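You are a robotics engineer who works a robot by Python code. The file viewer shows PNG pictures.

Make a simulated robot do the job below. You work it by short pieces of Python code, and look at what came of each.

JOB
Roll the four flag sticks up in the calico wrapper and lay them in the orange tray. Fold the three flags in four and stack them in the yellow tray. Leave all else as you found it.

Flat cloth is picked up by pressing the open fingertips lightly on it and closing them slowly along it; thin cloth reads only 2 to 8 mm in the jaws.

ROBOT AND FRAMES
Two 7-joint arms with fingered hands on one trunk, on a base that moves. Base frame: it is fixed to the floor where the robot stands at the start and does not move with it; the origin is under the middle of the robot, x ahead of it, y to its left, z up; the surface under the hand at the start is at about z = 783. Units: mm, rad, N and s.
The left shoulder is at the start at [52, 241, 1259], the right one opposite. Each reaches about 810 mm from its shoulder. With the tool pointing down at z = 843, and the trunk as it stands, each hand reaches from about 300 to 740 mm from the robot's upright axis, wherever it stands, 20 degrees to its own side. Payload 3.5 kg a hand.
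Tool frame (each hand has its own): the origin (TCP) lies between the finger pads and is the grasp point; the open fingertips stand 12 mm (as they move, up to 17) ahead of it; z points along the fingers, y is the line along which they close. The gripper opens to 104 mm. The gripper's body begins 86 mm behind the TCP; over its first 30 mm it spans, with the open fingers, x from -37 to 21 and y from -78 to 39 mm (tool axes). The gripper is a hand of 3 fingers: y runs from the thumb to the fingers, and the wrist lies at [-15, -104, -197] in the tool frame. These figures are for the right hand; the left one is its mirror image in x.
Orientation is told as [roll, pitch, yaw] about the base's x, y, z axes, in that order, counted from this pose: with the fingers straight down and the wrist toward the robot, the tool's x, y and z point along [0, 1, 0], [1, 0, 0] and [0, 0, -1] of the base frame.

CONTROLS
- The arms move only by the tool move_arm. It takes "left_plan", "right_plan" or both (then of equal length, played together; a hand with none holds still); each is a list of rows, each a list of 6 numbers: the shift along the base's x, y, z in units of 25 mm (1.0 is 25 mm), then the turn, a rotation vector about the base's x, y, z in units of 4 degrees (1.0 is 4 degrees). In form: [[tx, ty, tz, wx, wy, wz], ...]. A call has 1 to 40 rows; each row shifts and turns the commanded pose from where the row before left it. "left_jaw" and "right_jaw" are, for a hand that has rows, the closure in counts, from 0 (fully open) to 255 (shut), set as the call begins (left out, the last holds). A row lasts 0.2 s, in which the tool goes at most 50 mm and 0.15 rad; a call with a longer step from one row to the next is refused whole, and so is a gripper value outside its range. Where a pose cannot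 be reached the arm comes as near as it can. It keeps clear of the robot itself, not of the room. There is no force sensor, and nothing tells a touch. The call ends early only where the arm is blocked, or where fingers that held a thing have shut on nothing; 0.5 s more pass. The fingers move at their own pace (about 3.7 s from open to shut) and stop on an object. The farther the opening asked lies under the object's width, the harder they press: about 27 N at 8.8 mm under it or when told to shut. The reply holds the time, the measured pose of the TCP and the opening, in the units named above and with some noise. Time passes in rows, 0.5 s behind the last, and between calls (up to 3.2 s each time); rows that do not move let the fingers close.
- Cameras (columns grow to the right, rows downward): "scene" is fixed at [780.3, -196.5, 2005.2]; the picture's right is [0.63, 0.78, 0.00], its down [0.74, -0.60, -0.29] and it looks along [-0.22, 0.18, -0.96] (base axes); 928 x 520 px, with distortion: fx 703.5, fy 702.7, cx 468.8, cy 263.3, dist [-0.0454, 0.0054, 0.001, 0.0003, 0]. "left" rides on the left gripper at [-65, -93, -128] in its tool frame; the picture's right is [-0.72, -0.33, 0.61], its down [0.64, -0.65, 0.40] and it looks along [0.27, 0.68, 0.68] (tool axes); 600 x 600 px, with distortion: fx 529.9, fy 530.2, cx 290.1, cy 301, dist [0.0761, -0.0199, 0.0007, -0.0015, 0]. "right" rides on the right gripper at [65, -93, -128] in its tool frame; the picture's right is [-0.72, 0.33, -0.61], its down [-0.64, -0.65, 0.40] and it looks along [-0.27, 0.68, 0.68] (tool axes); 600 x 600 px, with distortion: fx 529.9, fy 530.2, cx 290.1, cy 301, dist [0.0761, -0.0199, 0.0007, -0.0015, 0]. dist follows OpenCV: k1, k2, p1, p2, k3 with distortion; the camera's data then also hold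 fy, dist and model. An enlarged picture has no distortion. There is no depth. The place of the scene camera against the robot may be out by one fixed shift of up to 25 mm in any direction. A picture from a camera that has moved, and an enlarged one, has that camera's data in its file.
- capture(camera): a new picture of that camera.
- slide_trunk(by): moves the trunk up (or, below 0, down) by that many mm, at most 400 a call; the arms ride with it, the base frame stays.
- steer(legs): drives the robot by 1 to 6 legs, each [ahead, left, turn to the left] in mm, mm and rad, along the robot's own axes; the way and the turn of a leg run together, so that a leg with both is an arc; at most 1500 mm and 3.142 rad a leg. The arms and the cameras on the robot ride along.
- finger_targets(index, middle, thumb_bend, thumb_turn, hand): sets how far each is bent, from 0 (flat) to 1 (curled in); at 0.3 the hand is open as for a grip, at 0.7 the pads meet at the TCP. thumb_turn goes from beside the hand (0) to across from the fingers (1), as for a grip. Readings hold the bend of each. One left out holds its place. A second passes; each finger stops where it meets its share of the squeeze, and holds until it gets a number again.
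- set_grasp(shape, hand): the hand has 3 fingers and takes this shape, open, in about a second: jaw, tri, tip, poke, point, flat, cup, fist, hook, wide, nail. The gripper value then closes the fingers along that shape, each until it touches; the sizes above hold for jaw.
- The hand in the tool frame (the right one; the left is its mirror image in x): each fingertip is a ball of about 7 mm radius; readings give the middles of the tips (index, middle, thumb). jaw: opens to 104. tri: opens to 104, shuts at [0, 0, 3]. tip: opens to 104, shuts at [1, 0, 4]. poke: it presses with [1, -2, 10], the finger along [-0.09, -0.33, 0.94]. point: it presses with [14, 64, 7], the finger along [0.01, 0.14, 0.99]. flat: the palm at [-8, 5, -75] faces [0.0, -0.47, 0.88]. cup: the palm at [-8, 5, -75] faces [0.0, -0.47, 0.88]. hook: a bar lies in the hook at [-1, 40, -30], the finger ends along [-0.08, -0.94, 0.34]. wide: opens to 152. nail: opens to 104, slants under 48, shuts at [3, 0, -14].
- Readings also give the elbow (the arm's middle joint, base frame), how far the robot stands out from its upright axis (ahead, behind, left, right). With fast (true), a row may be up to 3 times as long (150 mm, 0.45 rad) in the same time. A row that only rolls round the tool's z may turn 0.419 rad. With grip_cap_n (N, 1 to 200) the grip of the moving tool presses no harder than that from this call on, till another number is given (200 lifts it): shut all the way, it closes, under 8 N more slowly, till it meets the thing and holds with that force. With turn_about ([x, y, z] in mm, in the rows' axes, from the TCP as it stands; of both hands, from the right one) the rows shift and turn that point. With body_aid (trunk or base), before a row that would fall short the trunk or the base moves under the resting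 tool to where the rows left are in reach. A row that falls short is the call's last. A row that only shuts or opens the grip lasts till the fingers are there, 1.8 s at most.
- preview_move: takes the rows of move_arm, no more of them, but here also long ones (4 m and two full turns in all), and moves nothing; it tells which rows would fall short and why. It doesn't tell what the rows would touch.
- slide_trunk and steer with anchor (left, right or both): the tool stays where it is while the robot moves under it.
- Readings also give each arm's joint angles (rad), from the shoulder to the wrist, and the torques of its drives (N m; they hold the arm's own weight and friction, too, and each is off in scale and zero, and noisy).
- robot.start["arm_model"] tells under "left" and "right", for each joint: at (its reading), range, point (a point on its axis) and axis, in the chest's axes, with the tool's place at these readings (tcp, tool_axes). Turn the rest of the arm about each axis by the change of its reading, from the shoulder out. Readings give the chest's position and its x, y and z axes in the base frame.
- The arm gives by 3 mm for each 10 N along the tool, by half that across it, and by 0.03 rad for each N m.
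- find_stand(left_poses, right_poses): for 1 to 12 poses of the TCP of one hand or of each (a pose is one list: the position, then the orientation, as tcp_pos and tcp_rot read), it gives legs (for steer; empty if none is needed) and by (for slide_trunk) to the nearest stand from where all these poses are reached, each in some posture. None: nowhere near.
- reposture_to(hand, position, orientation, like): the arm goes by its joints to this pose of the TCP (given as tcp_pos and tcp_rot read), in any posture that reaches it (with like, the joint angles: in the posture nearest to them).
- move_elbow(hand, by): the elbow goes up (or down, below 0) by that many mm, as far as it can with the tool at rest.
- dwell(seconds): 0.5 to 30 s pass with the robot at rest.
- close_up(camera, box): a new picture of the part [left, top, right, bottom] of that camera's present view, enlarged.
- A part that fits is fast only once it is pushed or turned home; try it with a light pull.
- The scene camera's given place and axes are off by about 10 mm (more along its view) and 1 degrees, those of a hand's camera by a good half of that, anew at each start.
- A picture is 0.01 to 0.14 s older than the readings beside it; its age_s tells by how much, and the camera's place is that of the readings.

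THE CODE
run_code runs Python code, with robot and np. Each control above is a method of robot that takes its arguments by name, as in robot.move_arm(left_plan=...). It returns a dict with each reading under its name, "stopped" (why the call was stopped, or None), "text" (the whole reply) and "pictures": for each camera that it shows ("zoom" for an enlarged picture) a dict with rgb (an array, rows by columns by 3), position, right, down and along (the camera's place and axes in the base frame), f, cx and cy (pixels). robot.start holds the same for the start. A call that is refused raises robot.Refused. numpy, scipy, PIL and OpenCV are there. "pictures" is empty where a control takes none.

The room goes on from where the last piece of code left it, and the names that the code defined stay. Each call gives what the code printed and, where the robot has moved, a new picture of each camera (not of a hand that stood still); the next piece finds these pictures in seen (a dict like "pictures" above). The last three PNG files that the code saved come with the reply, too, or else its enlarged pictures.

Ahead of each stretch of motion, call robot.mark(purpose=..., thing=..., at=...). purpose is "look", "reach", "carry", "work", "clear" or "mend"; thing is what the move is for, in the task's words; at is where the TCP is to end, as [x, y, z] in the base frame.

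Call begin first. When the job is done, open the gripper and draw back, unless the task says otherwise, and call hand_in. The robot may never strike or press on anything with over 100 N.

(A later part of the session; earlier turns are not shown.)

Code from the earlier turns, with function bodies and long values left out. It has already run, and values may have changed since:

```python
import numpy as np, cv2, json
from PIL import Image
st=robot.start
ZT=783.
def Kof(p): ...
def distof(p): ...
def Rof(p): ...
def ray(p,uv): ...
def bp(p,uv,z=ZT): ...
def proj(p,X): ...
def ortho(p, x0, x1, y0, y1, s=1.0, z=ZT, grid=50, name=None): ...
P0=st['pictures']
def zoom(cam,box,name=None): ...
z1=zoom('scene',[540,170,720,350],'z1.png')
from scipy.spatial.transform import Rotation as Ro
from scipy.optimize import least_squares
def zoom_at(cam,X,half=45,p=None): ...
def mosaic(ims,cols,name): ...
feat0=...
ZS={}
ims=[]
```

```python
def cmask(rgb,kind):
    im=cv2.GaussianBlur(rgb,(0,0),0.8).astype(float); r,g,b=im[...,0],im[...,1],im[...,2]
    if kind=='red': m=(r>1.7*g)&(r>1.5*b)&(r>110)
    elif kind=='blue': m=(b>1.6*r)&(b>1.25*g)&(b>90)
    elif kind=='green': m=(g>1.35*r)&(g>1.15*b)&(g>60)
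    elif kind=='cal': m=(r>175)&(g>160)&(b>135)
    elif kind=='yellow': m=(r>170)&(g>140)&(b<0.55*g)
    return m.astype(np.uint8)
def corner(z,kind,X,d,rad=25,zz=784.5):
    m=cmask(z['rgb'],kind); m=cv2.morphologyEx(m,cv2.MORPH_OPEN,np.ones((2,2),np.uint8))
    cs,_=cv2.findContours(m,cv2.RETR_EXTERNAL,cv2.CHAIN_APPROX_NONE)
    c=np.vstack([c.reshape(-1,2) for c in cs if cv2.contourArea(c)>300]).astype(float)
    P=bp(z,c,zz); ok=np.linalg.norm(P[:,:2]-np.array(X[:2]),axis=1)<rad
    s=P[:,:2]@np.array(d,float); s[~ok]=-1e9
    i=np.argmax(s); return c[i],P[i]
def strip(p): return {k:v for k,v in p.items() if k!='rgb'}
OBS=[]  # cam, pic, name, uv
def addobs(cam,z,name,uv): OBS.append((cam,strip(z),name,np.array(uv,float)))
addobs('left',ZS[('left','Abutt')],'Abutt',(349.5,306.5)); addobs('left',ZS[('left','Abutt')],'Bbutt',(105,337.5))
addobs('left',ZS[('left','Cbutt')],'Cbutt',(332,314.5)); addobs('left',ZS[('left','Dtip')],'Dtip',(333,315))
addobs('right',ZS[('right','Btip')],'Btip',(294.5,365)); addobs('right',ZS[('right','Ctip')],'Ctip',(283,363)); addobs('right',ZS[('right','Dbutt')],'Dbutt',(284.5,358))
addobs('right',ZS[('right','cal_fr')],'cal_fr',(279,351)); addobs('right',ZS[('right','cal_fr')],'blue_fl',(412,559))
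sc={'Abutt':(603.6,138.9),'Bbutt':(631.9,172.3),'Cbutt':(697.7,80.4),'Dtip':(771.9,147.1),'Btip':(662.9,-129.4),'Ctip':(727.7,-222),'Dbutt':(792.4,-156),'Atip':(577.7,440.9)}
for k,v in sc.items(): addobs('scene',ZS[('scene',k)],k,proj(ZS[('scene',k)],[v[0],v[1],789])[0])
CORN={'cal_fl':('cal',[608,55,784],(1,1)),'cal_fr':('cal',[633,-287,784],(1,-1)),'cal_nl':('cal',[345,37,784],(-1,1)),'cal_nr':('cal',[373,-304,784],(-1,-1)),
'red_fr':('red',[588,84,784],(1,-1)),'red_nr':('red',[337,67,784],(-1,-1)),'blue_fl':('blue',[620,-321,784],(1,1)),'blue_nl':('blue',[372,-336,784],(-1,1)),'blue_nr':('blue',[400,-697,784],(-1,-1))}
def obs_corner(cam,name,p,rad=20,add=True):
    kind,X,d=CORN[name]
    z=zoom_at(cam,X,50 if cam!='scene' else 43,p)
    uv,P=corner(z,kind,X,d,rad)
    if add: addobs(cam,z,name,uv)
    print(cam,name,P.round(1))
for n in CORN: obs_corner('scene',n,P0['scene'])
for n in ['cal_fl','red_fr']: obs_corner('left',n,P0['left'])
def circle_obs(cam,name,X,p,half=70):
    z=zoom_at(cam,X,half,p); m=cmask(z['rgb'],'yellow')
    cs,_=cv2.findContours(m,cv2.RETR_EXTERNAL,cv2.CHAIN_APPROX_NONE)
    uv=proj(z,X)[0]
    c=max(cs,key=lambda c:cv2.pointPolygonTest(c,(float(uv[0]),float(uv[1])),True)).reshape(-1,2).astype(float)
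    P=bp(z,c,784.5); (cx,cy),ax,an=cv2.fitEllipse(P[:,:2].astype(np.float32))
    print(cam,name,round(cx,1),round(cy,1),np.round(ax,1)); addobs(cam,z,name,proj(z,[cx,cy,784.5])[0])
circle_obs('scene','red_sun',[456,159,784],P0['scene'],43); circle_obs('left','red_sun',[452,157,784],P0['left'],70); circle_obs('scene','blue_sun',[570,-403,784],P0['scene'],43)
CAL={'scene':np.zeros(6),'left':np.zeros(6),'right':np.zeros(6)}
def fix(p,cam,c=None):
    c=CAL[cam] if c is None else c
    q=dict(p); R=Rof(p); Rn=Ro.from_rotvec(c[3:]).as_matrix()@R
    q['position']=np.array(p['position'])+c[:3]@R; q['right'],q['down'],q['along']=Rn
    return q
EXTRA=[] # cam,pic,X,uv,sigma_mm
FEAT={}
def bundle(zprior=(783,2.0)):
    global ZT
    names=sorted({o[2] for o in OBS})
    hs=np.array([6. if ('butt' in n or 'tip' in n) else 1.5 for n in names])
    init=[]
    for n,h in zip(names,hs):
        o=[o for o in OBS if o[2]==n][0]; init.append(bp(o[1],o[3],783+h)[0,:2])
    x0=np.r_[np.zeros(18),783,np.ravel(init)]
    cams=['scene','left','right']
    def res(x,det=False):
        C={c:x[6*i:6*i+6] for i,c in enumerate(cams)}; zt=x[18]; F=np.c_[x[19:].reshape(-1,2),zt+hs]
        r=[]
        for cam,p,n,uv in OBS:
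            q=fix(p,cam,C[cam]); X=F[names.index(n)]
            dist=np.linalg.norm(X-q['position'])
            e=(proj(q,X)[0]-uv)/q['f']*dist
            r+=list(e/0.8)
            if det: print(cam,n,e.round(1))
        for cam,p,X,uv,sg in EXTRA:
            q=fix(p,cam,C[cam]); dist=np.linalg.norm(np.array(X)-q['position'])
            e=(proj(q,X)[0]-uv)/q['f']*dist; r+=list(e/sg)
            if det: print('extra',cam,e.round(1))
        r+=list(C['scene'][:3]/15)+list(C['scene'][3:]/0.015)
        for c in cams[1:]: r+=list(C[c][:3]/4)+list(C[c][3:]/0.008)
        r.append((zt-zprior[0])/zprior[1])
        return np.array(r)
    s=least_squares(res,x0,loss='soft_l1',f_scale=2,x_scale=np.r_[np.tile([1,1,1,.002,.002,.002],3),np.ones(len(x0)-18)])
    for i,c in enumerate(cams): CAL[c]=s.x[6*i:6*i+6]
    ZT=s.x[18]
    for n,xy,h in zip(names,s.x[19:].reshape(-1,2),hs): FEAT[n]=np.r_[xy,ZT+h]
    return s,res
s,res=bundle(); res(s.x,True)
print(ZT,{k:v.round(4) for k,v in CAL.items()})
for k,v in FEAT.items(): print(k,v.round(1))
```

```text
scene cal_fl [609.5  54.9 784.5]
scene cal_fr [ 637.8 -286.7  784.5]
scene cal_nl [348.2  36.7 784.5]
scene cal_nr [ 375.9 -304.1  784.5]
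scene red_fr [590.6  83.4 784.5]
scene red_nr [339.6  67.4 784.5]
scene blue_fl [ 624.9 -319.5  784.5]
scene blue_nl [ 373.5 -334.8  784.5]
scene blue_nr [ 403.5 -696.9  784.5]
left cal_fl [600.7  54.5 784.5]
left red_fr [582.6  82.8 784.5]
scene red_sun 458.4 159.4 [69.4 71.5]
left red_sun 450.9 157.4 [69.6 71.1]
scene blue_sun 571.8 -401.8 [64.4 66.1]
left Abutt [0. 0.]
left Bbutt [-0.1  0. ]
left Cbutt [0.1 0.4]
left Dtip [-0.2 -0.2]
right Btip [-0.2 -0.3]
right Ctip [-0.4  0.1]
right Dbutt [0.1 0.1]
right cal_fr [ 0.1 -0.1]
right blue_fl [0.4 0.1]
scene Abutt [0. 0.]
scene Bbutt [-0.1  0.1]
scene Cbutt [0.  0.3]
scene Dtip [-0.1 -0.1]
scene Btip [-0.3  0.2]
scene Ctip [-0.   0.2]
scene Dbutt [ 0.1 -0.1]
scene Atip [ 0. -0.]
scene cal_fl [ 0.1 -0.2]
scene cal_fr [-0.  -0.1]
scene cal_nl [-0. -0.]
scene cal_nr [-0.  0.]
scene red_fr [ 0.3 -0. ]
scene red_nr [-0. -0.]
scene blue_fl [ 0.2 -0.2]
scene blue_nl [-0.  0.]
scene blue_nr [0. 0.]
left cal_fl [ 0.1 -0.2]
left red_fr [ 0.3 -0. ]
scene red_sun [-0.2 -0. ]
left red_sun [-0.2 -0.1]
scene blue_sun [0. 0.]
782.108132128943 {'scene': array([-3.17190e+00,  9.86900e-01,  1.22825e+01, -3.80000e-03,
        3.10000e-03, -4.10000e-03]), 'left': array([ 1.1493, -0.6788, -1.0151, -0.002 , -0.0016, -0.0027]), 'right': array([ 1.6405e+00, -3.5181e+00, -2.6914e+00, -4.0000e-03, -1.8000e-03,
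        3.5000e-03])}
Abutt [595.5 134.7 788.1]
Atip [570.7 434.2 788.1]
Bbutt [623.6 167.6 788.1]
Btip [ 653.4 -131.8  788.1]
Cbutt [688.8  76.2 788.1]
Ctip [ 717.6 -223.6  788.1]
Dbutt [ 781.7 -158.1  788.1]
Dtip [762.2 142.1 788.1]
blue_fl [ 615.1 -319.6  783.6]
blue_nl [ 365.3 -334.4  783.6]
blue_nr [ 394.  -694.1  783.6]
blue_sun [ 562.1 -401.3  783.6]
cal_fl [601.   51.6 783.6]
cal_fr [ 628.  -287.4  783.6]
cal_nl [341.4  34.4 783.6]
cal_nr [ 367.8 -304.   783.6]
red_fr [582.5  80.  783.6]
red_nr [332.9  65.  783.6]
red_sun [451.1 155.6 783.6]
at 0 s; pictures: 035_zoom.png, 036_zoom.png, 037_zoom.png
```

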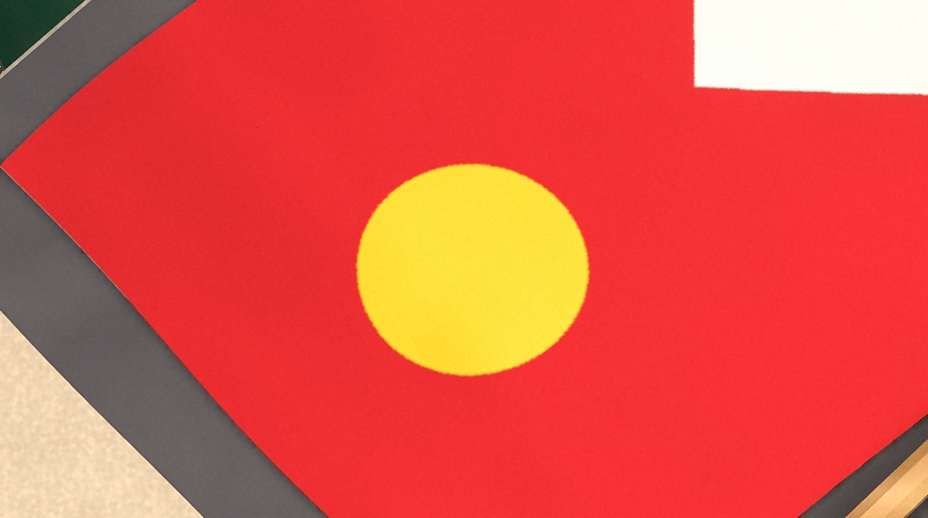

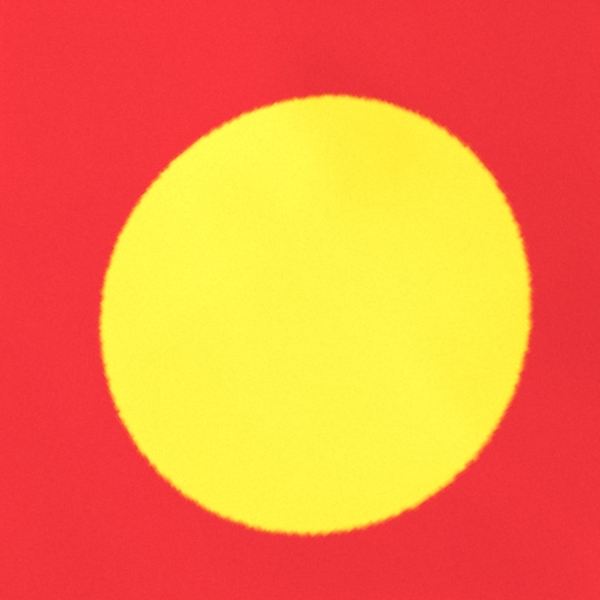

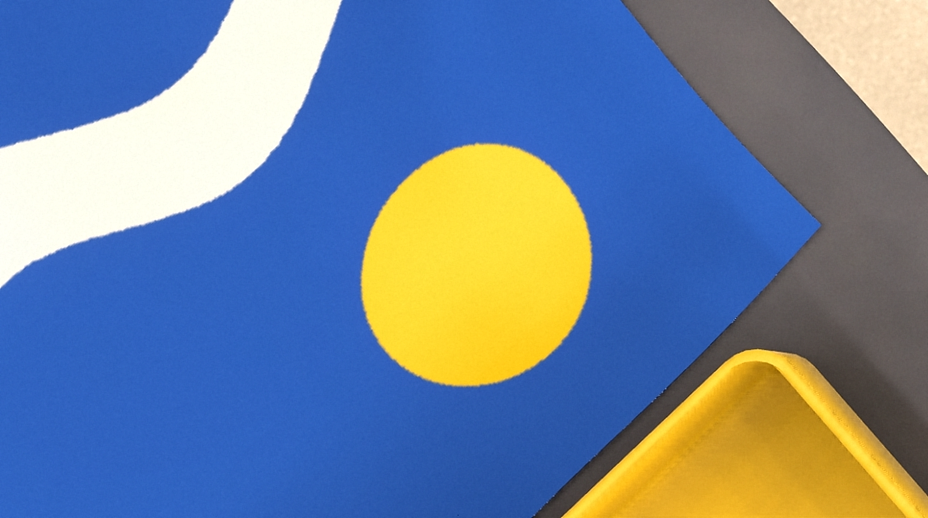

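```python
R0=np.array([[0,1,0],[1,0,0],[0,0,-1.]]).T
def Rm(roll=0,pitch=0,yaw=0):  # degrees; orientation relative to the fingers-down pose
    return Ro.from_euler('xyz',[roll,pitch,yaw],degrees=True)
S={'last':st}
CMD={h:[np.array(st[h+'_tcp_pos'],float),Ro.from_euler('xyz',st[h+'_tcp_rot'])] for h in ('left','right')}
def meas(h,r=None):
    r=r or S['last']; return np.array(r[h+'_tcp_pos'],float),Ro.from_euler('xyz',r[h+'_tcp_rot'])
def toolM(R): return R.as_matrix()@R0
def rows_from(h,poses,start=None):
    p,R=start if start is not None else CMD[h]; rows=[]
    for q,Q in poses:
        rows.append([float(v) for v in np.r_[(np.array(q)-p)/25,(Q*R.inv()).as_rotvec(degrees=True)/4]]); p,R=np.array(q,float),Q
    return rows
def prev(left=None,right=None,show=True):
    kw={}
    if left: kw['left_plan']=rows_from('left',left)
    if right: kw['right_plan']=rows_from('right',right)
    r=robot.preview_move(**kw)
    if show: print(r['text'])
    return r
Acen=(FEAT['Abutt']+FEAT['Atip'])/2;Bcen=(FEAT['Bbutt']+FEAT['Btip'])/2;Ccen=(FEAT['Cbutt']+FEAT['Ctip'])/2;Dcen=(FEAT['Dbutt']+FEAT['Dtip'])/2
print(Acen,Bcen,Ccen,Dcen)
r=prev(left=[([583,282,800],Rm(0,0,4.7)),([420,-130,800],Rm(0,0,4.7)),([638,20,800],Rm(0,0,4.7))]); print(r.keys())
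r=prev(right=[([703,-72,800],Rm(0,0,4.7))])
r=prev(right=[([772,-10,800],Rm(0,0,4.7))])
r=prev(left=[([772,-10,800],Rm(0,0,4.7))])
print(robot.find_stand(left_poses=[[583,282,795,0,0,.08],[638,20,795,0,0,.08],[420,-130,800,0,0,.08]],right_poses=[[703,-72,795,0,0,.08],[772,-10,795,0,0,.08],[420,-130,800,0,0,.08]])['text'])
```

```text
[583.11118418 284.45629463 788.10813213] [638.48933834  17.8754983  788.10813213] [703.20747415 -73.70567237 788.10813213] [771.96723526  -8.01597572 788.10813213]
left hand would fall short: row 2, 3 (row 2: the arm would meet the robot's body; short by 11.0 mm and 0.0 rad; the last pose is in reach with the trunk moved by -100.0 mm; with body_aid the robot looks for a place from which the rows are in reach)
left fingertips at the last pose, as now bent (base frame): [[696.0, 19.0, 797.0], [696.0, 36.0, 796.0], [579.0, 15.0, 798.0]]
dict_keys(['stopped', 'text', 'left hand would fall short', 'left fingertips at the last pose, as now bent (base frame)', 'pictures'])
right hand would fall short: row 1 (row 1: the arm is stretched; short by 43.0 mm and 0.017 rad; the last pose is in reach with the trunk moved by -150.0 mm; with body_aid the robot looks for a place from which the rows are in reach)
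right fingertips at the last pose, as now bent (base frame): [[760.0, -61.0, 797.0], [763.0, -78.0, 796.0], [644.0, -77.0, 798.0]]
right hand would fall short: row 1 (row 1: the arm is stretched; short by 122.0 mm and 0.017 rad; the last pose is in reach with the trunk moved by -350.0 mm; with body_aid the robot looks for a place from which the rows are in reach)
right fingertips at the last pose, as now bent (base frame): [[829.0, 1.0, 797.0], [832.0, -16.0, 796.0], [713.0, -15.0, 798.0]]
left hand would fall short: row 1 (row 1: the arm is stretched; short by 128.0 mm and 0.017 rad; the last pose is in reach with the trunk moved by -250.0 mm; with body_aid the robot looks for a place from which the rows are in reach)
left fingertips at the last pose, as now bent (base frame): [[830.0, -11.0, 797.0], [830.0, 6.0, 796.0], [713.0, -15.0, 798.0]]
legs: None
by: None
at 0 s; pictures: scene
```

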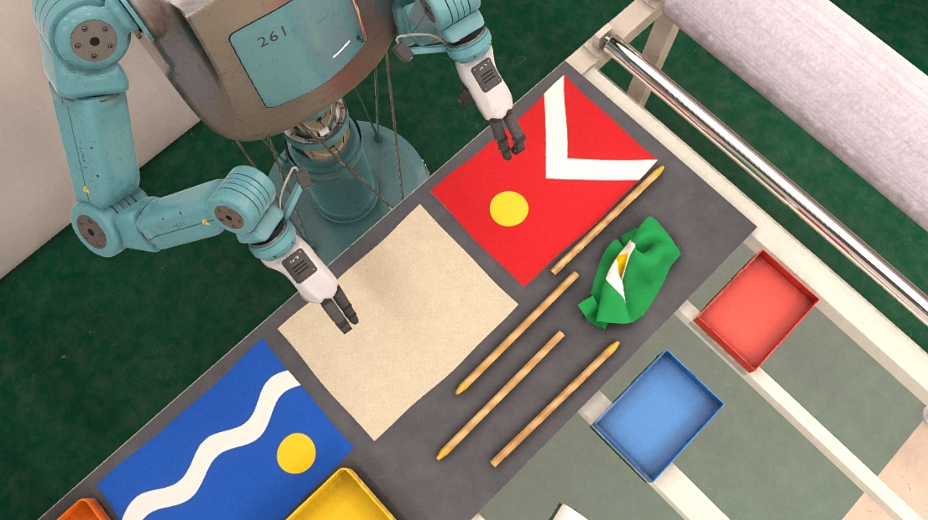

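```python
AM=st['arm_model']
def fk(h,q):
    m=AM[h]; R=np.eye(3); t=np.zeros(3); pts=[]
    for i in range(7):
        a=np.array(m['axis'][i]);a=a/np.linalg.norm(a); p=np.array(m['point'][i])
        pts.append(R@p+t)
        Ri=Ro.from_rotvec(a*(q[i]-m['at'][i])).as_matrix()
        t=R@(p-Ri@p)+t; R=R@Ri
    return R@np.array(m['tcp'])+t, R@np.array(m['tool_axes']).T, np.array(pts)
def chest(base,d,pitch=0.088):
    R=(Ro.from_euler('z',base[2])*Ro.from_euler('y',pitch)).as_matrix()
    return np.array([base[0],base[1],0])+Ro.from_euler('z',base[2]).apply([28.6,0,1260.4+d]),R
def ik(h,p,R,ch,q0=None):
    c,C=ch; pl=C.T@(np.array(p,float)-c); Rl=C.T@toolM(R)
    rg=np.array(AM[h]['range']); q0=np.array(AM['right']['at']) if q0 is None else np.array(q0)
    def f(q):
        t,M,_=fk(h,q); return np.r_[t-pl,200*Ro.from_matrix(M@Rl.T).as_rotvec(),0.3*(q-q0)]
    s=least_squares(f,np.clip(q0,rg[:,0]+.02,rg[:,1]-.02),bounds=(rg[:,0]+.01,rg[:,1]-.01))
    return np.linalg.norm(s.fun[:6]),s.x
for base,d in [((70,-140,.08),-150),((70,-140,.08),-200),((70,-60,.0),-200),((60,-150,-.1),-150),((60,-150,-.2),-150)]:
    ch=chest(base,d); print(base,d)
    for nm,p,th in [('A',[583,284,797],0),('B',[638,18,797],0),('C',[703,-74,797],0),('D',[772,-8,797],0),('put',[450,-130,800],0)]:
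        print('  ',nm,[ (h,round(ik(h,p,Rm(0,-th,4.5),ch)[0],1)) for h in ('left','right')])
for d in (0,-100,-150):
  ch=chest((70,-150,.08),d); print('roll',d)
  for x in (420,480,540):
    print('  ',x,[(th,round(ik('right',[x,-220,805],Rm(0,-th,4.5),ch)[0],1)) for th in (30,0,-40,-55,-70,-85)])
print(np.linalg.norm(fk('right',[0,0,0,.035,0,0,0])[2][5]-fk('right',[0,0,0,.035,0,0,0])[2][1]))
```

```text
(70, -140, 0.08) -150
   A [('left', np.float64(0.0)), ('right', np.float64(150.2))]
   B [('left', np.float64(0.0)), ('right', np.float64(0.0))]
   C [('left', np.float64(0.0)), ('right', np.float64(0.0))]
   D [('left', np.float64(4.2)), ('right', np.float64(46.6))]
   put [('left', np.float64(0.0)), ('right', np.float64(0.0))]
(70, -140, 0.08) -200
   A [('left', np.float64(0.0)), ('right', np.float64(145.9))]
   B [('left', np.float64(0.0)), ('right', np.float64(0.0))]
   C [('left', np.float64(0.0)), ('right', np.float64(0.0))]
   D [('left', np.float64(0.0)), ('right', np.float64(40.0))]
   put [('left', np.float64(0.0)), ('right', np.float64(0.0))]
(70, -60, 0.0) -200
   A [('left', np.float64(0.0)), ('right', np.float64(106.9))]
   B [('left', np.float64(0.0)), ('right', np.float64(0.0))]
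   C [('left', np.float64(0.0)), ('right', np.float64(0.0))]
   D [('left', np.float64(0.0)), ('right', np.float64(24.7))]
   put [('left', np.float64(0.0)), ('right', np.float64(0.0))]
(60, -150, -0.1) -150
   A [('left', np.float64(0.0)), ('right', np.float64(204.9))]
   B [('left', np.float64(0.0)), ('right', np.float64(36.4))]
   C [('left', np.float64(0.0)), ('right', np.float64(20.7))]
   D [('left', np.float64(0.0)), ('right', np.float64(94.3))]
   put [('left', np.float64(0.0)), ('right', np.float64(0.0))]
(60, -150, -0.2) -150
   A [('left', np.float64(0.0)), ('right', np.float64(229.5))]
   B [('left', np.float64(0.0)), ('right', np.float64(59.7))]
   C [('left', np.float64(0.0)), ('right', np.float64(42.5))]
   D [('left', np.float64(0.0)), ('right', np.float64(117.8))]
   put [('left', np.float64(0.0)), ('right', np.float64(0.0))]
roll 0
   420 [(30, np.float64(0.0)), (0, np.float64(0.0)), (-40, np.float64(0.0)), (-55, np.float64(0.0)), (-70, np.float64(0.0)), (-85, np.float64(11.3))]
   480 [(30, np.float64(0.0)), (0, np.float64(0.0)), (-40, np.float64(0.0)), (-55, np.float64(0.0)), (-70, np.float64(7.1)), (-85, np.float64(44.5))]
   540 [(30, np.float64(0.0)), (0, np.float64(0.0)), (-40, np.float64(0.0)), (-55, np.float64(3.1)), (-70, np.float64(41.2)), (-85, np.float64(79.0))]
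roll -100
   420 [(30, np.float64(0.0)), (0, np.float64(0.0)), (-40, np.float64(0.0)), (-55, np.float64(0.0)), (-70, np.float64(0.0)), (-85, np.float64(0.0))]
   480 [(30, np.float64(0.0)), (0, np.float64(0.0)), (-40, np.float64(0.0)), (-55, np.float64(0.0)), (-70, np.float64(0.0)), (-85, np.float64(14.0))]
   540 [(30, np.float64(0.0)), (0, np.float64(0.0)), (-40, np.float64(0.0)), (-55, np.float64(0.0)), (-70, np.float64(16.0)), (-85, np.float64(52.3))]
roll -150
   420 [(30, np.float64(0.0)), (0, np.float64(0.0)), (-40, np.float64(0.0)), (-55, np.float64(0.0)), (-70, np.float64(0.0)), (-85, np.float64(0.0))]
   480 [(30, np.float64(0.0)), (0, np.float64(0.0)), (-40, np.float64(0.0)), (-55, np.float64(0.0)), (-70, np.float64(0.0)), (-85, np.float64(1.4))]
   540 [(30, np.float64(0.0)), (0, np.float64(0.0)), (-40, np.float64(0.0)), (-55, np.float64(0.0)), (-70, np.float64(6.7)), (-85, np.float64(41.9))]
580.9454663714127
at 0 s; pictures: none, as the robot has not moved
```

```python
from scipy.interpolate import PchipInterpolator
LOG=[]
def upd(r,sync=False):
    S['last']=r; LOG.append({k:v for k,v in r.items() if k not in('pictures','text')})
    if sync:
        for h in CMD: CMD[h]=list(meas(h,r))
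def report(r,hands=('left','right')):
    if r.get('stopped'): print('STOPPED:',r['stopped'])
    for k in r:
        if 'short' in k or 'blocked' in k or 'note' in k: print(k,':',r[k])
    for h in hands:
        p,R=meas(h,r)
        print(h,'t=%.1f'%r['clock'],p,'rpy',R.as_euler('xyz',degrees=True).round(1),'err',(p-CMD[h][0]).round(1),'w',r[h+'_gripper_width'],'tips',tips(h,r).round(1).tolist(),'elbow',r[h+'_elbow'])
def tips(h,r=None):
    r=r or S['last']; p,R=meas(h,r); return p+np.array(r[h+'_fingertips'])@toolM(R).T
def curve(h,wps,start=None):
    st_=start or CMD[h]
    P=[np.array(st_[0],float)]; Q=[st_[1]]
    for w in wps:
        if isinstance(w,tuple): P.append(np.array(w[0],float)); Q.append(w[1])
        else: P.append(np.array(w,float)); Q.append(Q[-1])
    P=np.array(P); rv=np.array([(q*Q[0].inv()).as_rotvec() for q in Q])
    d=np.maximum(np.maximum(np.linalg.norm(np.diff(P,axis=0),axis=1),np.linalg.norm(np.diff(rv,axis=0),axis=1)*330),1e-3)
    s=np.r_[0,np.cumsum(d)]
    f=PchipInterpolator(s,np.c_[P,rv])
    ss=np.linspace(0,s[-1],400); V=f(ss)
    dl=np.maximum(np.linalg.norm(np.diff(V[:,:3],axis=0),axis=1),np.linalg.norm(np.diff(V[:,3:],axis=0),axis=1)*330)+1e-9
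    L=np.r_[0,np.cumsum(dl)]
    def at(t):
        v=f(np.interp(t*L[-1],L,ss)); return v[:3],Ro.from_rotvec(v[3:])*Q[0]
    return at,L[-1]
def ease(n,a=2.0,b=3.0):
    k=np.arange(n)+0.5; v=np.minimum(1,np.minimum(k/a,(n-k)/b)); return np.cumsum(v)/v.sum()
def plan(wl=None,wr=None,v=40,n=None,a=2.0,b=3.0):
    C={h:curve(h,w) for h,w in (('left',wl),('right',wr)) if w}
    Lm=max(c[1] for c in C.values())
    if n is None:
        n=1
        while np.max(np.diff(np.r_[0,ease(n,a,b)]))*Lm>v: n+=1
    return {h:[c[0](t) for t in ease(n,a,b)] for h,c in C.items()}
def cnt(w): return int(np.clip(round(255*(1-w/104.)),0,255))
def play(PL,wl=None,wr=None,quiet=False,**kw):
    n=max(len(v) for v in PL.values())
    for h in PL: PL[h]=list(PL[h])+[PL[h][-1]]*(n-len(PL[h]))
    for i in range(0,n,40):
        a=dict(kw)
        for h,w in (('left',wl),('right',wr)):
            if h in PL:
                a[h+'_plan']=rows_from(h,PL[h][i:i+40])
                if w is not None and i==0: a[h+'_jaw']=cnt(w)
        r=robot.move_arm(**a); upd(r)
        for h in PL: CMD[h]=[np.array(PL[h][min(i+40,n)-1][0],float),PL[h][min(i+40,n)-1][1]]
        bad=r.get('stopped') or any('short' in k for k in r)
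        if bad:
            print(r['text']); report(r,list(PL)); upd(r,True); raise RuntimeError('move ended early')
    if not quiet: report(r,list(PL))
    return r
def go(left=None,right=None,wl=None,wr=None,v=40,n=None,a=2.0,b=3.0,check=True,**kw):
    PL=plan(left,right,v,n,a,b)
    if check:
        r=prev(PL.get('left',[])[:40] or None,PL.get('right',[])[:40] or None,show=False)
        if any('short' in k for k in r): print(r['text']); raise RuntimeError('preview short')
    return play(PL,wl,wr,**kw)
robot.mark(purpose='reach',thing='flag sticks',at=[583,284,860])
r=robot.steer(legs=[[62,-128,0.03]]); upd(r,True); print(r['text'])
```

```text
clock: 1.7
left_tcp_pos: [439.7, 30.9, 999.3]
left_tcp_rot: [0.0, 0.0, 0.031]
left_gripper_width: 103.6
left_shape: jaw
left_bend: [0.3, 0.3, 0.3, 0.97]
left_fingertips: [[-5.4, 58.5, 3.3], [10.8, 59.3, 3.0], [0.4, -58.8, 2.4]]
left_joint angles: [0.239, -0.075, -0.307, 2.475, -0.23, -2.005, 0.14]
left_joint torques: [8.37, -1.09, -0.7, 4.55, -0.15, 0.45, 0.03]
left_elbow: [181.0, 82.0, 966.0]
right_tcp_pos: [497.2, -319.1, 951.4]
right_tcp_rot: [0.0, 0.002, 0.03]
right_gripper_width: 103.6
right_shape: jaw
right_bend: [0.3, 0.3, 0.3, 0.97]
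right_fingertips: [[5.9, 58.1, 2.8], [-11.5, 59.3, 3.7], [0.6, -59.0, 1.9]]
right_joint angles: [0.363, 0.543, -0.456, 2.285, 0.278, -1.689, 0.679]
right_joint torques: [7.38, 2.01, 5.28, 4.84, -0.24, 0.43, 0.01]
right_elbow: [224.0, -512.0, 1011.0]
trunk travel left (down, up): [-354.0, 400.0]
robot x, y, heading: [59.0, -131.3, 0.029]
stands out: [500.0, 240.0, 300.0, 460.0]
chest position: [95.4, -130.7, 1260.4]
chest axes: [[0.9956, 0.0313, -0.0881], [-0.0314, 0.9995, 0.0004], [0.0881, 0.0024, 0.9961]]
at 2 s; pictures: scene, right, left
```

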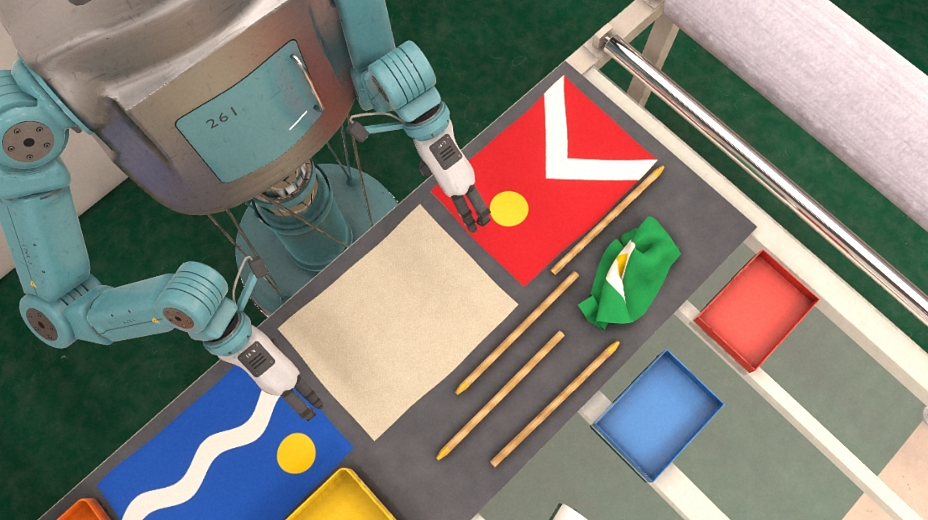

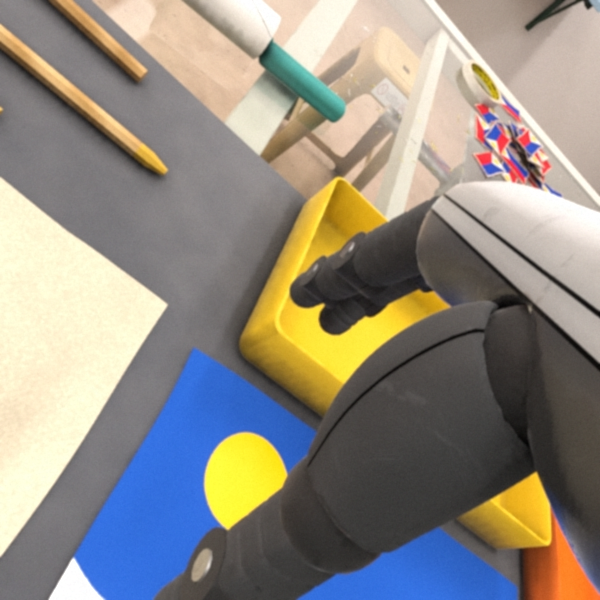

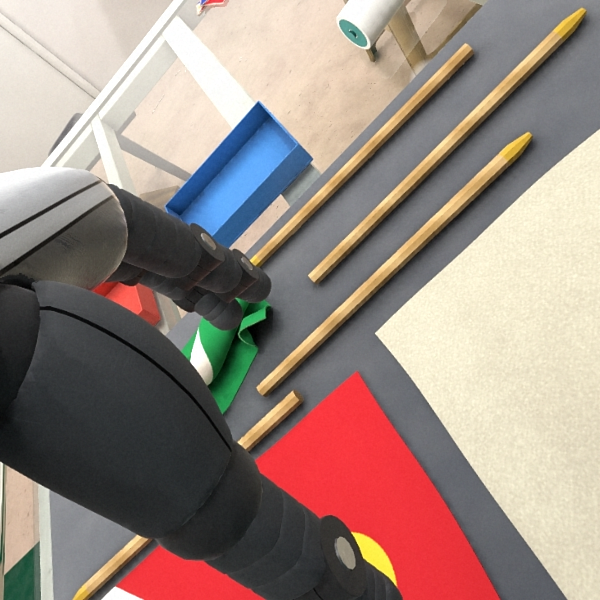

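```python
for n in CORN: CORN[n]=(CORN[n][0],list(FEAT[n]),CORN[n][2])
P1={c:seen[c] for c in seen}
for n in ['cal_fl','red_fr']: obs_corner('left',n,P1['left'])
for n in ['cal_fr','blue_fl']: obs_corner('right',n,P1['right'])
def show_feats(cam,names,p,half=50,name='z1.png'):
    ims=[]
    for k in names:
        z=zoom_at(cam,FEAT[k],half,fix(p,cam)); ZS[(cam,k)]=z
        im=z['rgb'].copy(); u,v=proj(fix(z,cam),FEAT[k])[0]
        cv2.drawMarker(im,(int(round(u)),int(round(v))),(255,0,255),cv2.MARKER_CROSS,14,1)
        cv2.putText(im,'%s %.0f %.0f'%(k,u,v),(5,20),cv2.FONT_HERSHEY_SIMPLEX,0.6,(255,0,255),2); ims.append(im)
    mosaic(ims,min(3,len(ims)),name)
s,res=bundle(); 
print(ZT,{k:v.round(4).tolist() for k,v in CAL.items()}); print(np.abs(s.fun).max())
for k,v in FEAT.items(): print(k,v.round(1))
show_feats('left',['Abutt','Bbutt','Cbutt','Btip','Ctip','Dbutt'],P1['left'])
ortho(fix(P1['right'],'right'),350,950,-850,-150,1.3,z=ZT,name='z2.png');
```

```text
left cal_fl [600.   53.7 784.5]
left red_fr [581.6  82.  784.5]
right cal_fr [ 620.6 -289.2  784.5]
right blue_fl [ 607.9 -320.7  784.5]
782.0803461363065 {'scene': [-3.8587, 0.5354, 12.7129, -0.0033, 0.003, -0.007], 'left': [1.3913, -0.9437, -0.861, -0.0032, -0.0025, -0.0046], 'right': [1.8332, -3.6571, -2.8778, -0.0011, -0.002, 0.0011]}
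0.9142656610233417
Abutt [595.6 133.8 788.1]
Atip [571.7 433.  788.1]
Bbutt [623.8 166.5 788.1]
Btip [ 652.7 -132.8  788.1]
Cbutt [688.7  75.  788.1]
Ctip [ 716.6 -224.7  788.1]
Dbutt [ 780.9 -159.5  788.1]
Dtip [762.2 140.7 788.1]
blue_fl [ 613.8 -320.4  783.6]
blue_nl [ 364.1 -334.6  783.6]
blue_nr [ 391.6 -694.4  783.6]
blue_sun [ 560.6 -402.   783.6]
cal_fl [600.8  50.8 783.6]
cal_fr [ 626.8 -288.2  783.6]
cal_nl [341.2  34.3 783.6]
cal_nr [ 366.6 -304.1  783.6]
red_fr [582.5  79.2 783.6]
red_nr [332.9  64.8 783.6]
red_sun [451.4 155.  783.6]
at 2 s; pictures: z1.png, z2.png
```

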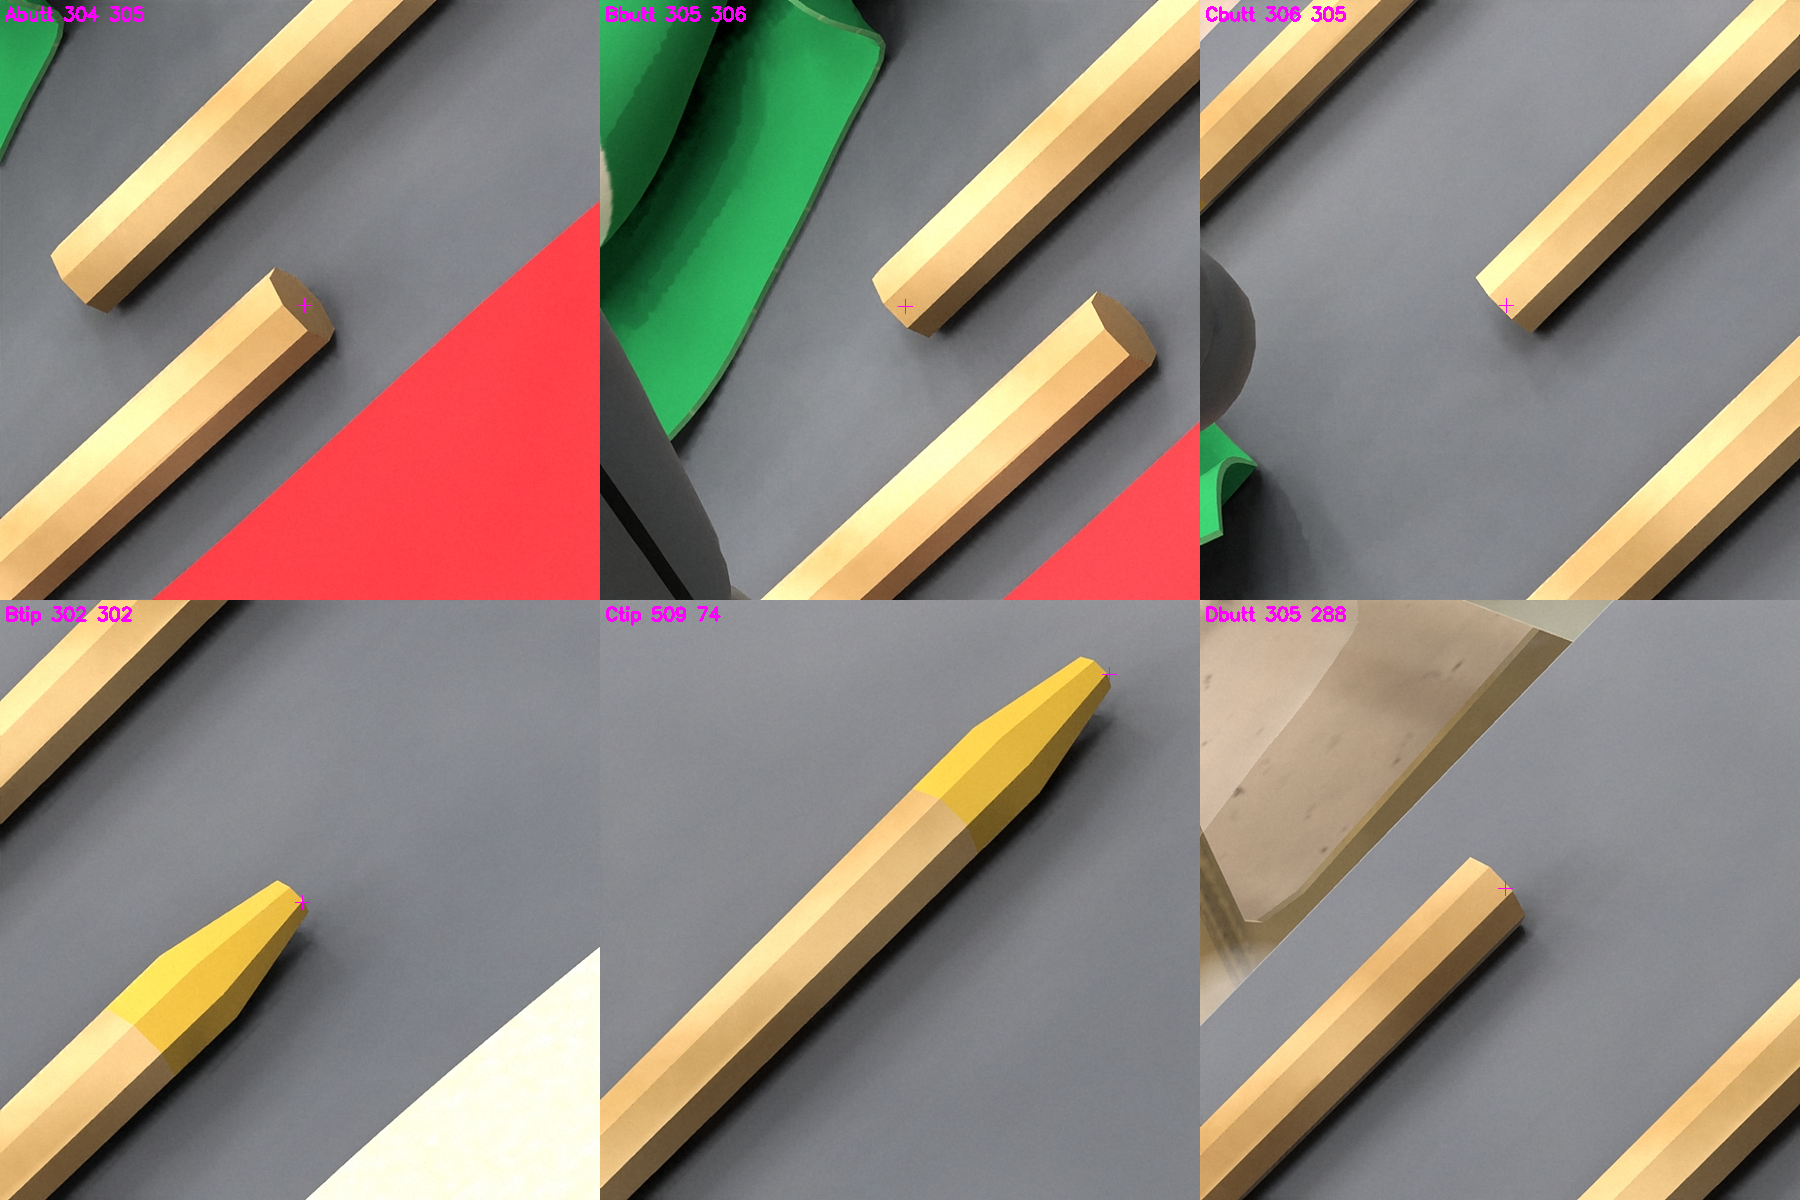

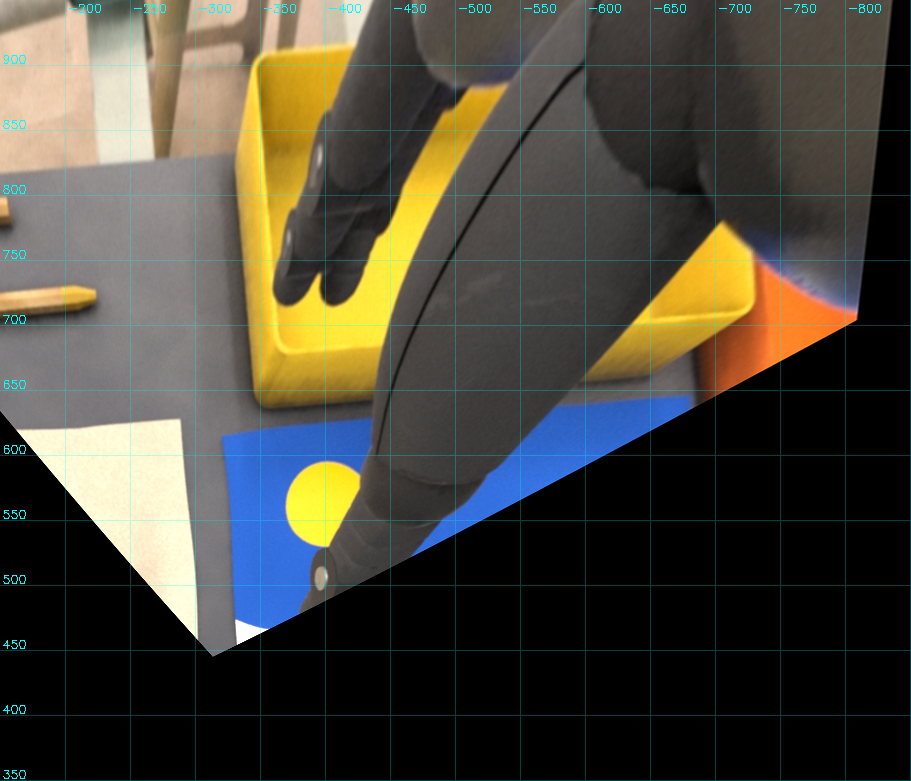

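```python
def stick(n):
    a,b=FEAT[n+'butt'],FEAT[n+'tip']; c=(a+b)/2+(a-b)/300*4
    d=(a-b) if a[1]>b[1] else (b-a)
    return c,np.degrees(np.arctan2(-d[0],d[1]))
for n in 'ABCD': print(n,stick(n))
for d in (-170,-190,-210):
    print(d,ik('left',[772,-9,796],Rm(0,0,3.6),chest((66.8,-130,.031),d))[0])
cA,yA=stick('A'); cC,yC=stick('C')
robot.mark(purpose='reach',thing='flag sticks',at=[float(cA[0]),float(cA[1]),850])
go(left=[([cA[0],cA[1],1045],Rm(0,0,yA))],right=[([cC[0],cC[1],1045],Rm(0,0,yC))],wl=24,wr=26)
r=robot.slide_trunk(by=-195); upd(r,True); print(r['text'])
```

```text
A (array([583.96622328, 279.43752824, 788.08034614]), np.float64(4.564313510130855))
B (array([637.87678007,  20.88635893, 788.08034614]), np.float64(5.523028471536208))
C (array([702.28530143, -70.82471243, 788.08034614]), np.float64(5.313833694846663))
D (array([771.8138061 , -13.36493506, 788.08034614]), np.float64(3.5634895156418964))
-170 0.00873976344672268
-190 0.006667280642084147
-210 0.005775722853881264
left t=4.5 [ 583.8  279.3 1045.4] rpy [0.  0.2 4.6] err [-0.2 -0.1  0.4] w 24.8 tips [[603.5, 274.5, 1041.4], [601.5, 291.8, 1040.2], [564.2, 277.2, 1042.4]] elbow [283.0, 242.0, 1049.0]
right t=4.5 [ 701.6  -70.6 1045.2] rpy [-0.1 -0.1  5.1] err [-0.7  0.2  0.2] w 26.8 tips [[721.1, -63.0, 1041.8], [722.0, -80.1, 1041.4], [680.2, -72.6, 1042.0]] elbow [409.0, -295.0, 1194.0]
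clock: 7.5
left_tcp_pos: [584.0, 279.4, 850.8]
left_tcp_rot: [0.002, 0.002, 0.08]
left_gripper_width: 24.8
left_shape: jaw
left_bend: [0.61, 0.61, 0.61, 1.0]
left_fingertips: [[-6.4, 19.3, 3.9], [11.0, 18.7, 5.1], [-0.5, -19.7, 3.1]]
left_joint angles: [0.667, 0.606, 0.206, 2.039, 0.625, -1.826, 0.141]
left_joint torques: [11.78, 5.25, 3.4, 4.37, -0.18, 0.54, 0.06]
left_elbow: [286.0, 293.0, 845.0]
right_tcp_pos: [702.1, -70.7, 851.0]
right_tcp_rot: [-0.003, 0.0, 0.093]
right_gripper_width: 26.8
right_shape: jaw
right_bend: [0.6, 0.6, 0.6, 1.0]
right_fingertips: [[5.8, 20.1, 3.4], [-11.3, 19.5, 3.9], [-0.1, -21.5, 3.2]]
right_joint angles: [1.25, -0.202, -0.684, 1.309, 0.087, -1.67, 0.667]
right_joint torques: [13.64, -4.24, 4.04, 5.49, -0.22, 0.49, 0.06]
right_elbow: [438.9, -282.0, 916.0]
trunk travel left (down, up): [-159.0, 595.0]
robot x, y, heading: [59.2, -131.7, 0.029]
stands out: [700.0, 240.0, 480.0, 300.0]
chest position: [159.9, -128.7, 1065.4]
chest axes: [[0.9632, 0.0303, -0.2671], [-0.0315, 0.9995, 0.0], [0.2669, 0.0084, 0.9637]]
at 8 s; pictures: scene, right, left
```

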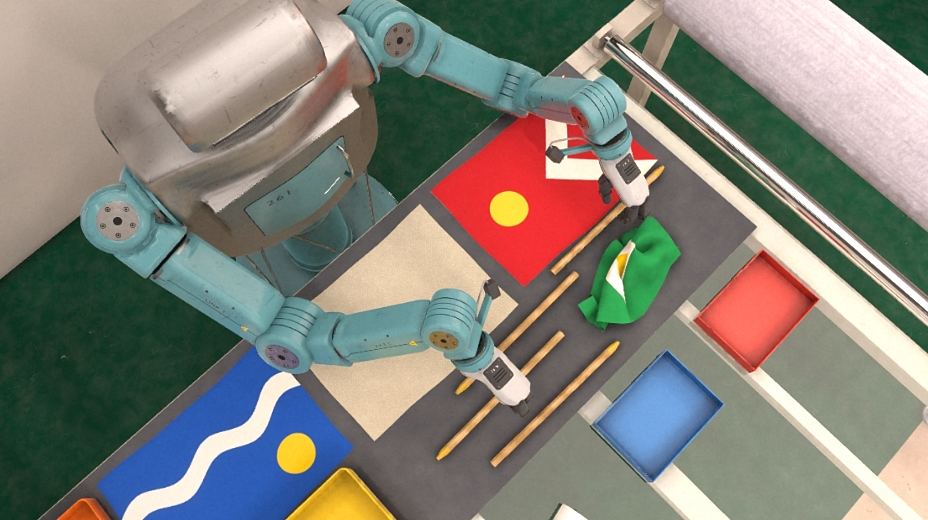

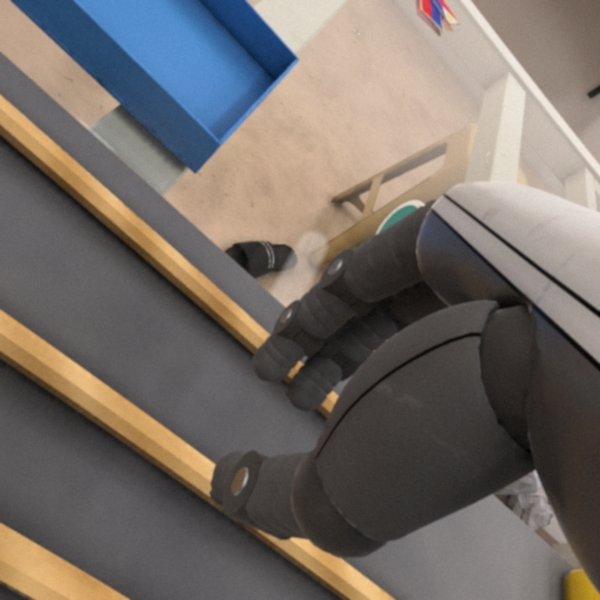

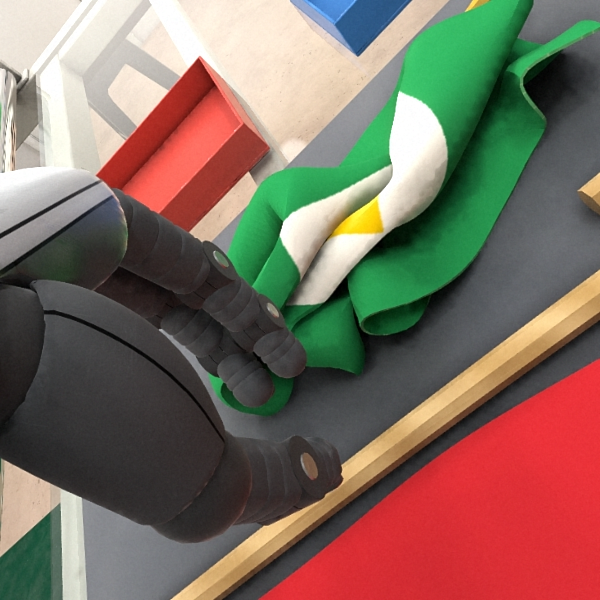

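```python
r=robot.move_elbow(hand='left',by=120); upd(r); report(r)
def hp(h):
    return robot.capture(camera=h)['pictures'][h]
def stick_line(h,p,c,yaw,span=(-120,120),z=None,w=22):
    # offset of the stick's silhouette middle across its length, in the rectified picture
    q=fix(p,h); z=ZT+6 if z is None else z
    u=np.array([np.cos(np.radians(yaw)),np.sin(np.radians(yaw)),0]); v=np.array([-u[1],u[0],0])
    out=[]
    for t in np.arange(span[0],span[1],10):
        a=np.arange(-w,w,0.25); X=np.array([c[0],c[1],z])+t*v+a[:,None]*u
        uv=proj(q,X).astype(np.float32)
        if (uv<2).any() or (uv>597).any(): continue
        col=cv2.remap(np.ascontiguousarray(p['rgb']),uv[None,:,0],uv[None,:,1],cv2.INTER_LINEAR)[0].astype(float)
        m=(col[:,0]>1.22*col[:,2])&(col[:,1]>1.02*col[:,2])&(col[:,0]>col[:,1])&(col[:,0]>55)
        if m.sum()>20: out.append((int(t),round(float(a[m].min()),1),round(float(a[m].max()),1),round(float((a[m].min()+a[m].max())/2),1)))
    return out
pl=hp('left'); pr=hp('right')
print(stick_line('left',pl,cA,yA)); print(stick_line('right',pr,cC,yC))
PG_left=pl
a=ortho(fix(pl,'left'),520,680,140,380,3,z=ZT+6,grid=20); b=ortho(fix(pr,'right'),630,790,-190,50,3,z=ZT+6,grid=20)
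mosaic([a,b],2,'z1.png')
```

```text
left t=9.0 [583.8 279.  850.2] rpy [0.1 0.1 4.7] err [-0.2 -0.4 -0.6] w 24.8 tips [[603.6, 274.2, 846.2], [601.5, 291.5, 845.1], [564.2, 276.9, 847.1]] elbow [234.0, 393.0, 965.0]
right t=9.0 [702.  -70.7 850.3] rpy [0.  0.  5.3] err [-0.1  0.  -0.7] w 26.8 tips [[721.5, -63.1, 846.9], [722.5, -80.2, 846.4], [680.6, -72.8, 847.1]] elbow [438.0, -282.0, 915.0]
[(-70, -6.0, 9.0, 1.5), (-60, -6.0, 8.8, 1.4), (-50, -6.0, 8.8, 1.4), (-40, -6.2, 8.8, 1.2), (-30, -6.2, 8.8, 1.2), (-20, -6.2, 8.8, 1.2), (-10, -6.5, 8.8, 1.1), (0, -6.5, 8.5, 1.0), (10, -6.5, 8.5, 1.0), (20, -6.5, 8.8, 1.1), (30, -6.5, 10.0, 1.8), (40, -6.8, 3.0, -1.9), (50, -6.8, 7.5, 0.4), (60, -6.8, 11.5, 2.4)]
[(-60, -8.0, 18.0, 5.0), (-10, -8.5, 7.0, -0.8), (0, -8.2, 6.8, -0.8), (10, -8.5, 6.8, -0.9), (20, -8.5, 6.8, -0.9), (30, -8.5, 6.5, -1.0), (40, -8.5, 6.5, -1.0), (50, -8.5, 6.5, -1.0), (60, -8.5, 6.5, -1.0)]
at 9 s; pictures: scene, z1.png
```

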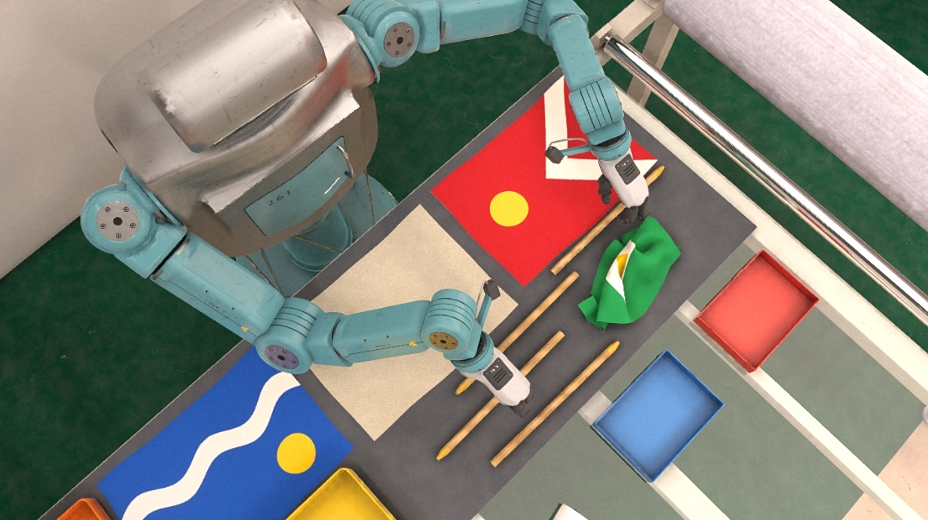

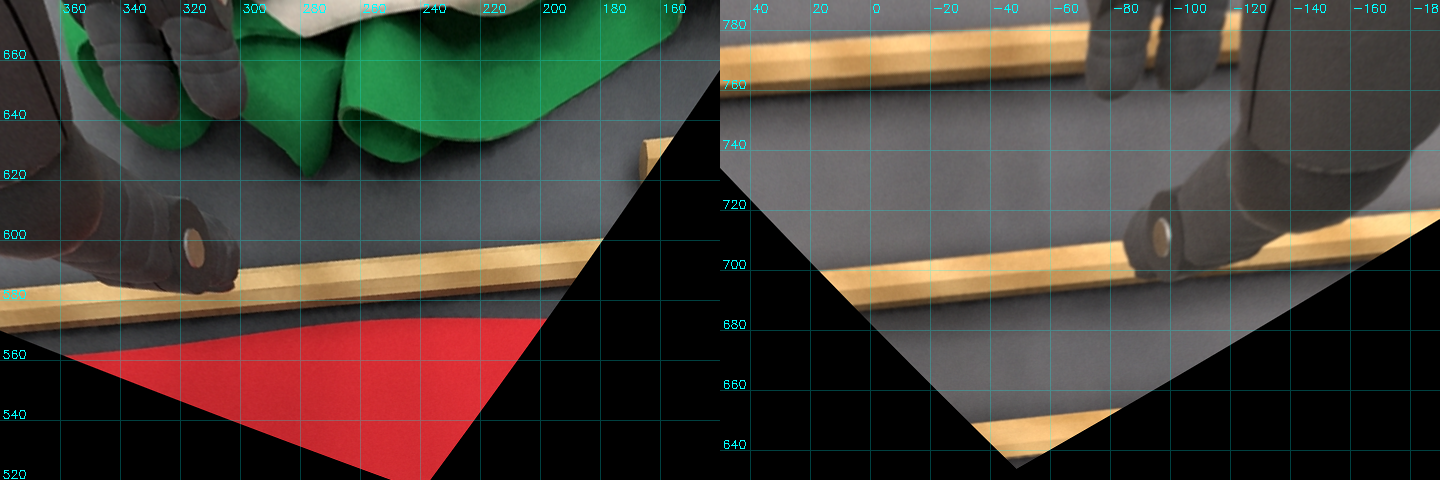

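```python
def U(yaw): return np.array([np.cos(np.radians(yaw)),np.sin(np.radians(yaw)),0.])
def V(yaw): return np.array([-np.sin(np.radians(yaw)),np.cos(np.radians(yaw)),0.])
def P3(p,z): return np.array([p[0],p[1],z],float)
robot.mark(purpose='reach',thing='flag sticks',at=[701.5,-71,793])
gA=cA+U(yA)*2.5; gC=cC+U(yC)*0.0
r=go(left=[(P3(gA,799),Rm(0,0,yA))],right=[(P3(gC,791.5),Rm(0,0,yC))],v=18,b=4)
print(r['right_joint torques'],r['right_bend'],r['right_fingertips'],r['left_fingertips'])
```

```text
left t=10.4 [586.  279.1 798.6] rpy [0.1 0.  4.7] err [-0.5 -0.5 -0.4] w 24.8 tips [[605.8, 274.3, 794.7], [603.7, 291.6, 793.5], [566.4, 277.0, 795.5]] elbow [226.0, 387.9, 947.0]
right t=10.4 [702.  -70.  794.3] rpy [ 0.1 -0.1  5.4] err [-0.3  0.8  2.8] w 26.8 tips [[721.5, -62.3, 791.0], [722.5, -79.4, 790.4], [681.4, -72.0, 791.2]] elbow [446.0, -316.0, 914.0]
[10.77, -2.4, 3.53, 2.37, 0.02, 0.04, -0.01] [0.6, 0.6, 0.6, 1.0] [[5.8, 20.1, 3.4], [-11.3, 19.5, 3.9], [-0.1, -20.7, 3.1]] [[-6.4, 19.3, 3.9], [11.0, 18.7, 5.1], [-0.5, -19.7, 3.1]]
at 10 s; pictures: scene, right, left
```

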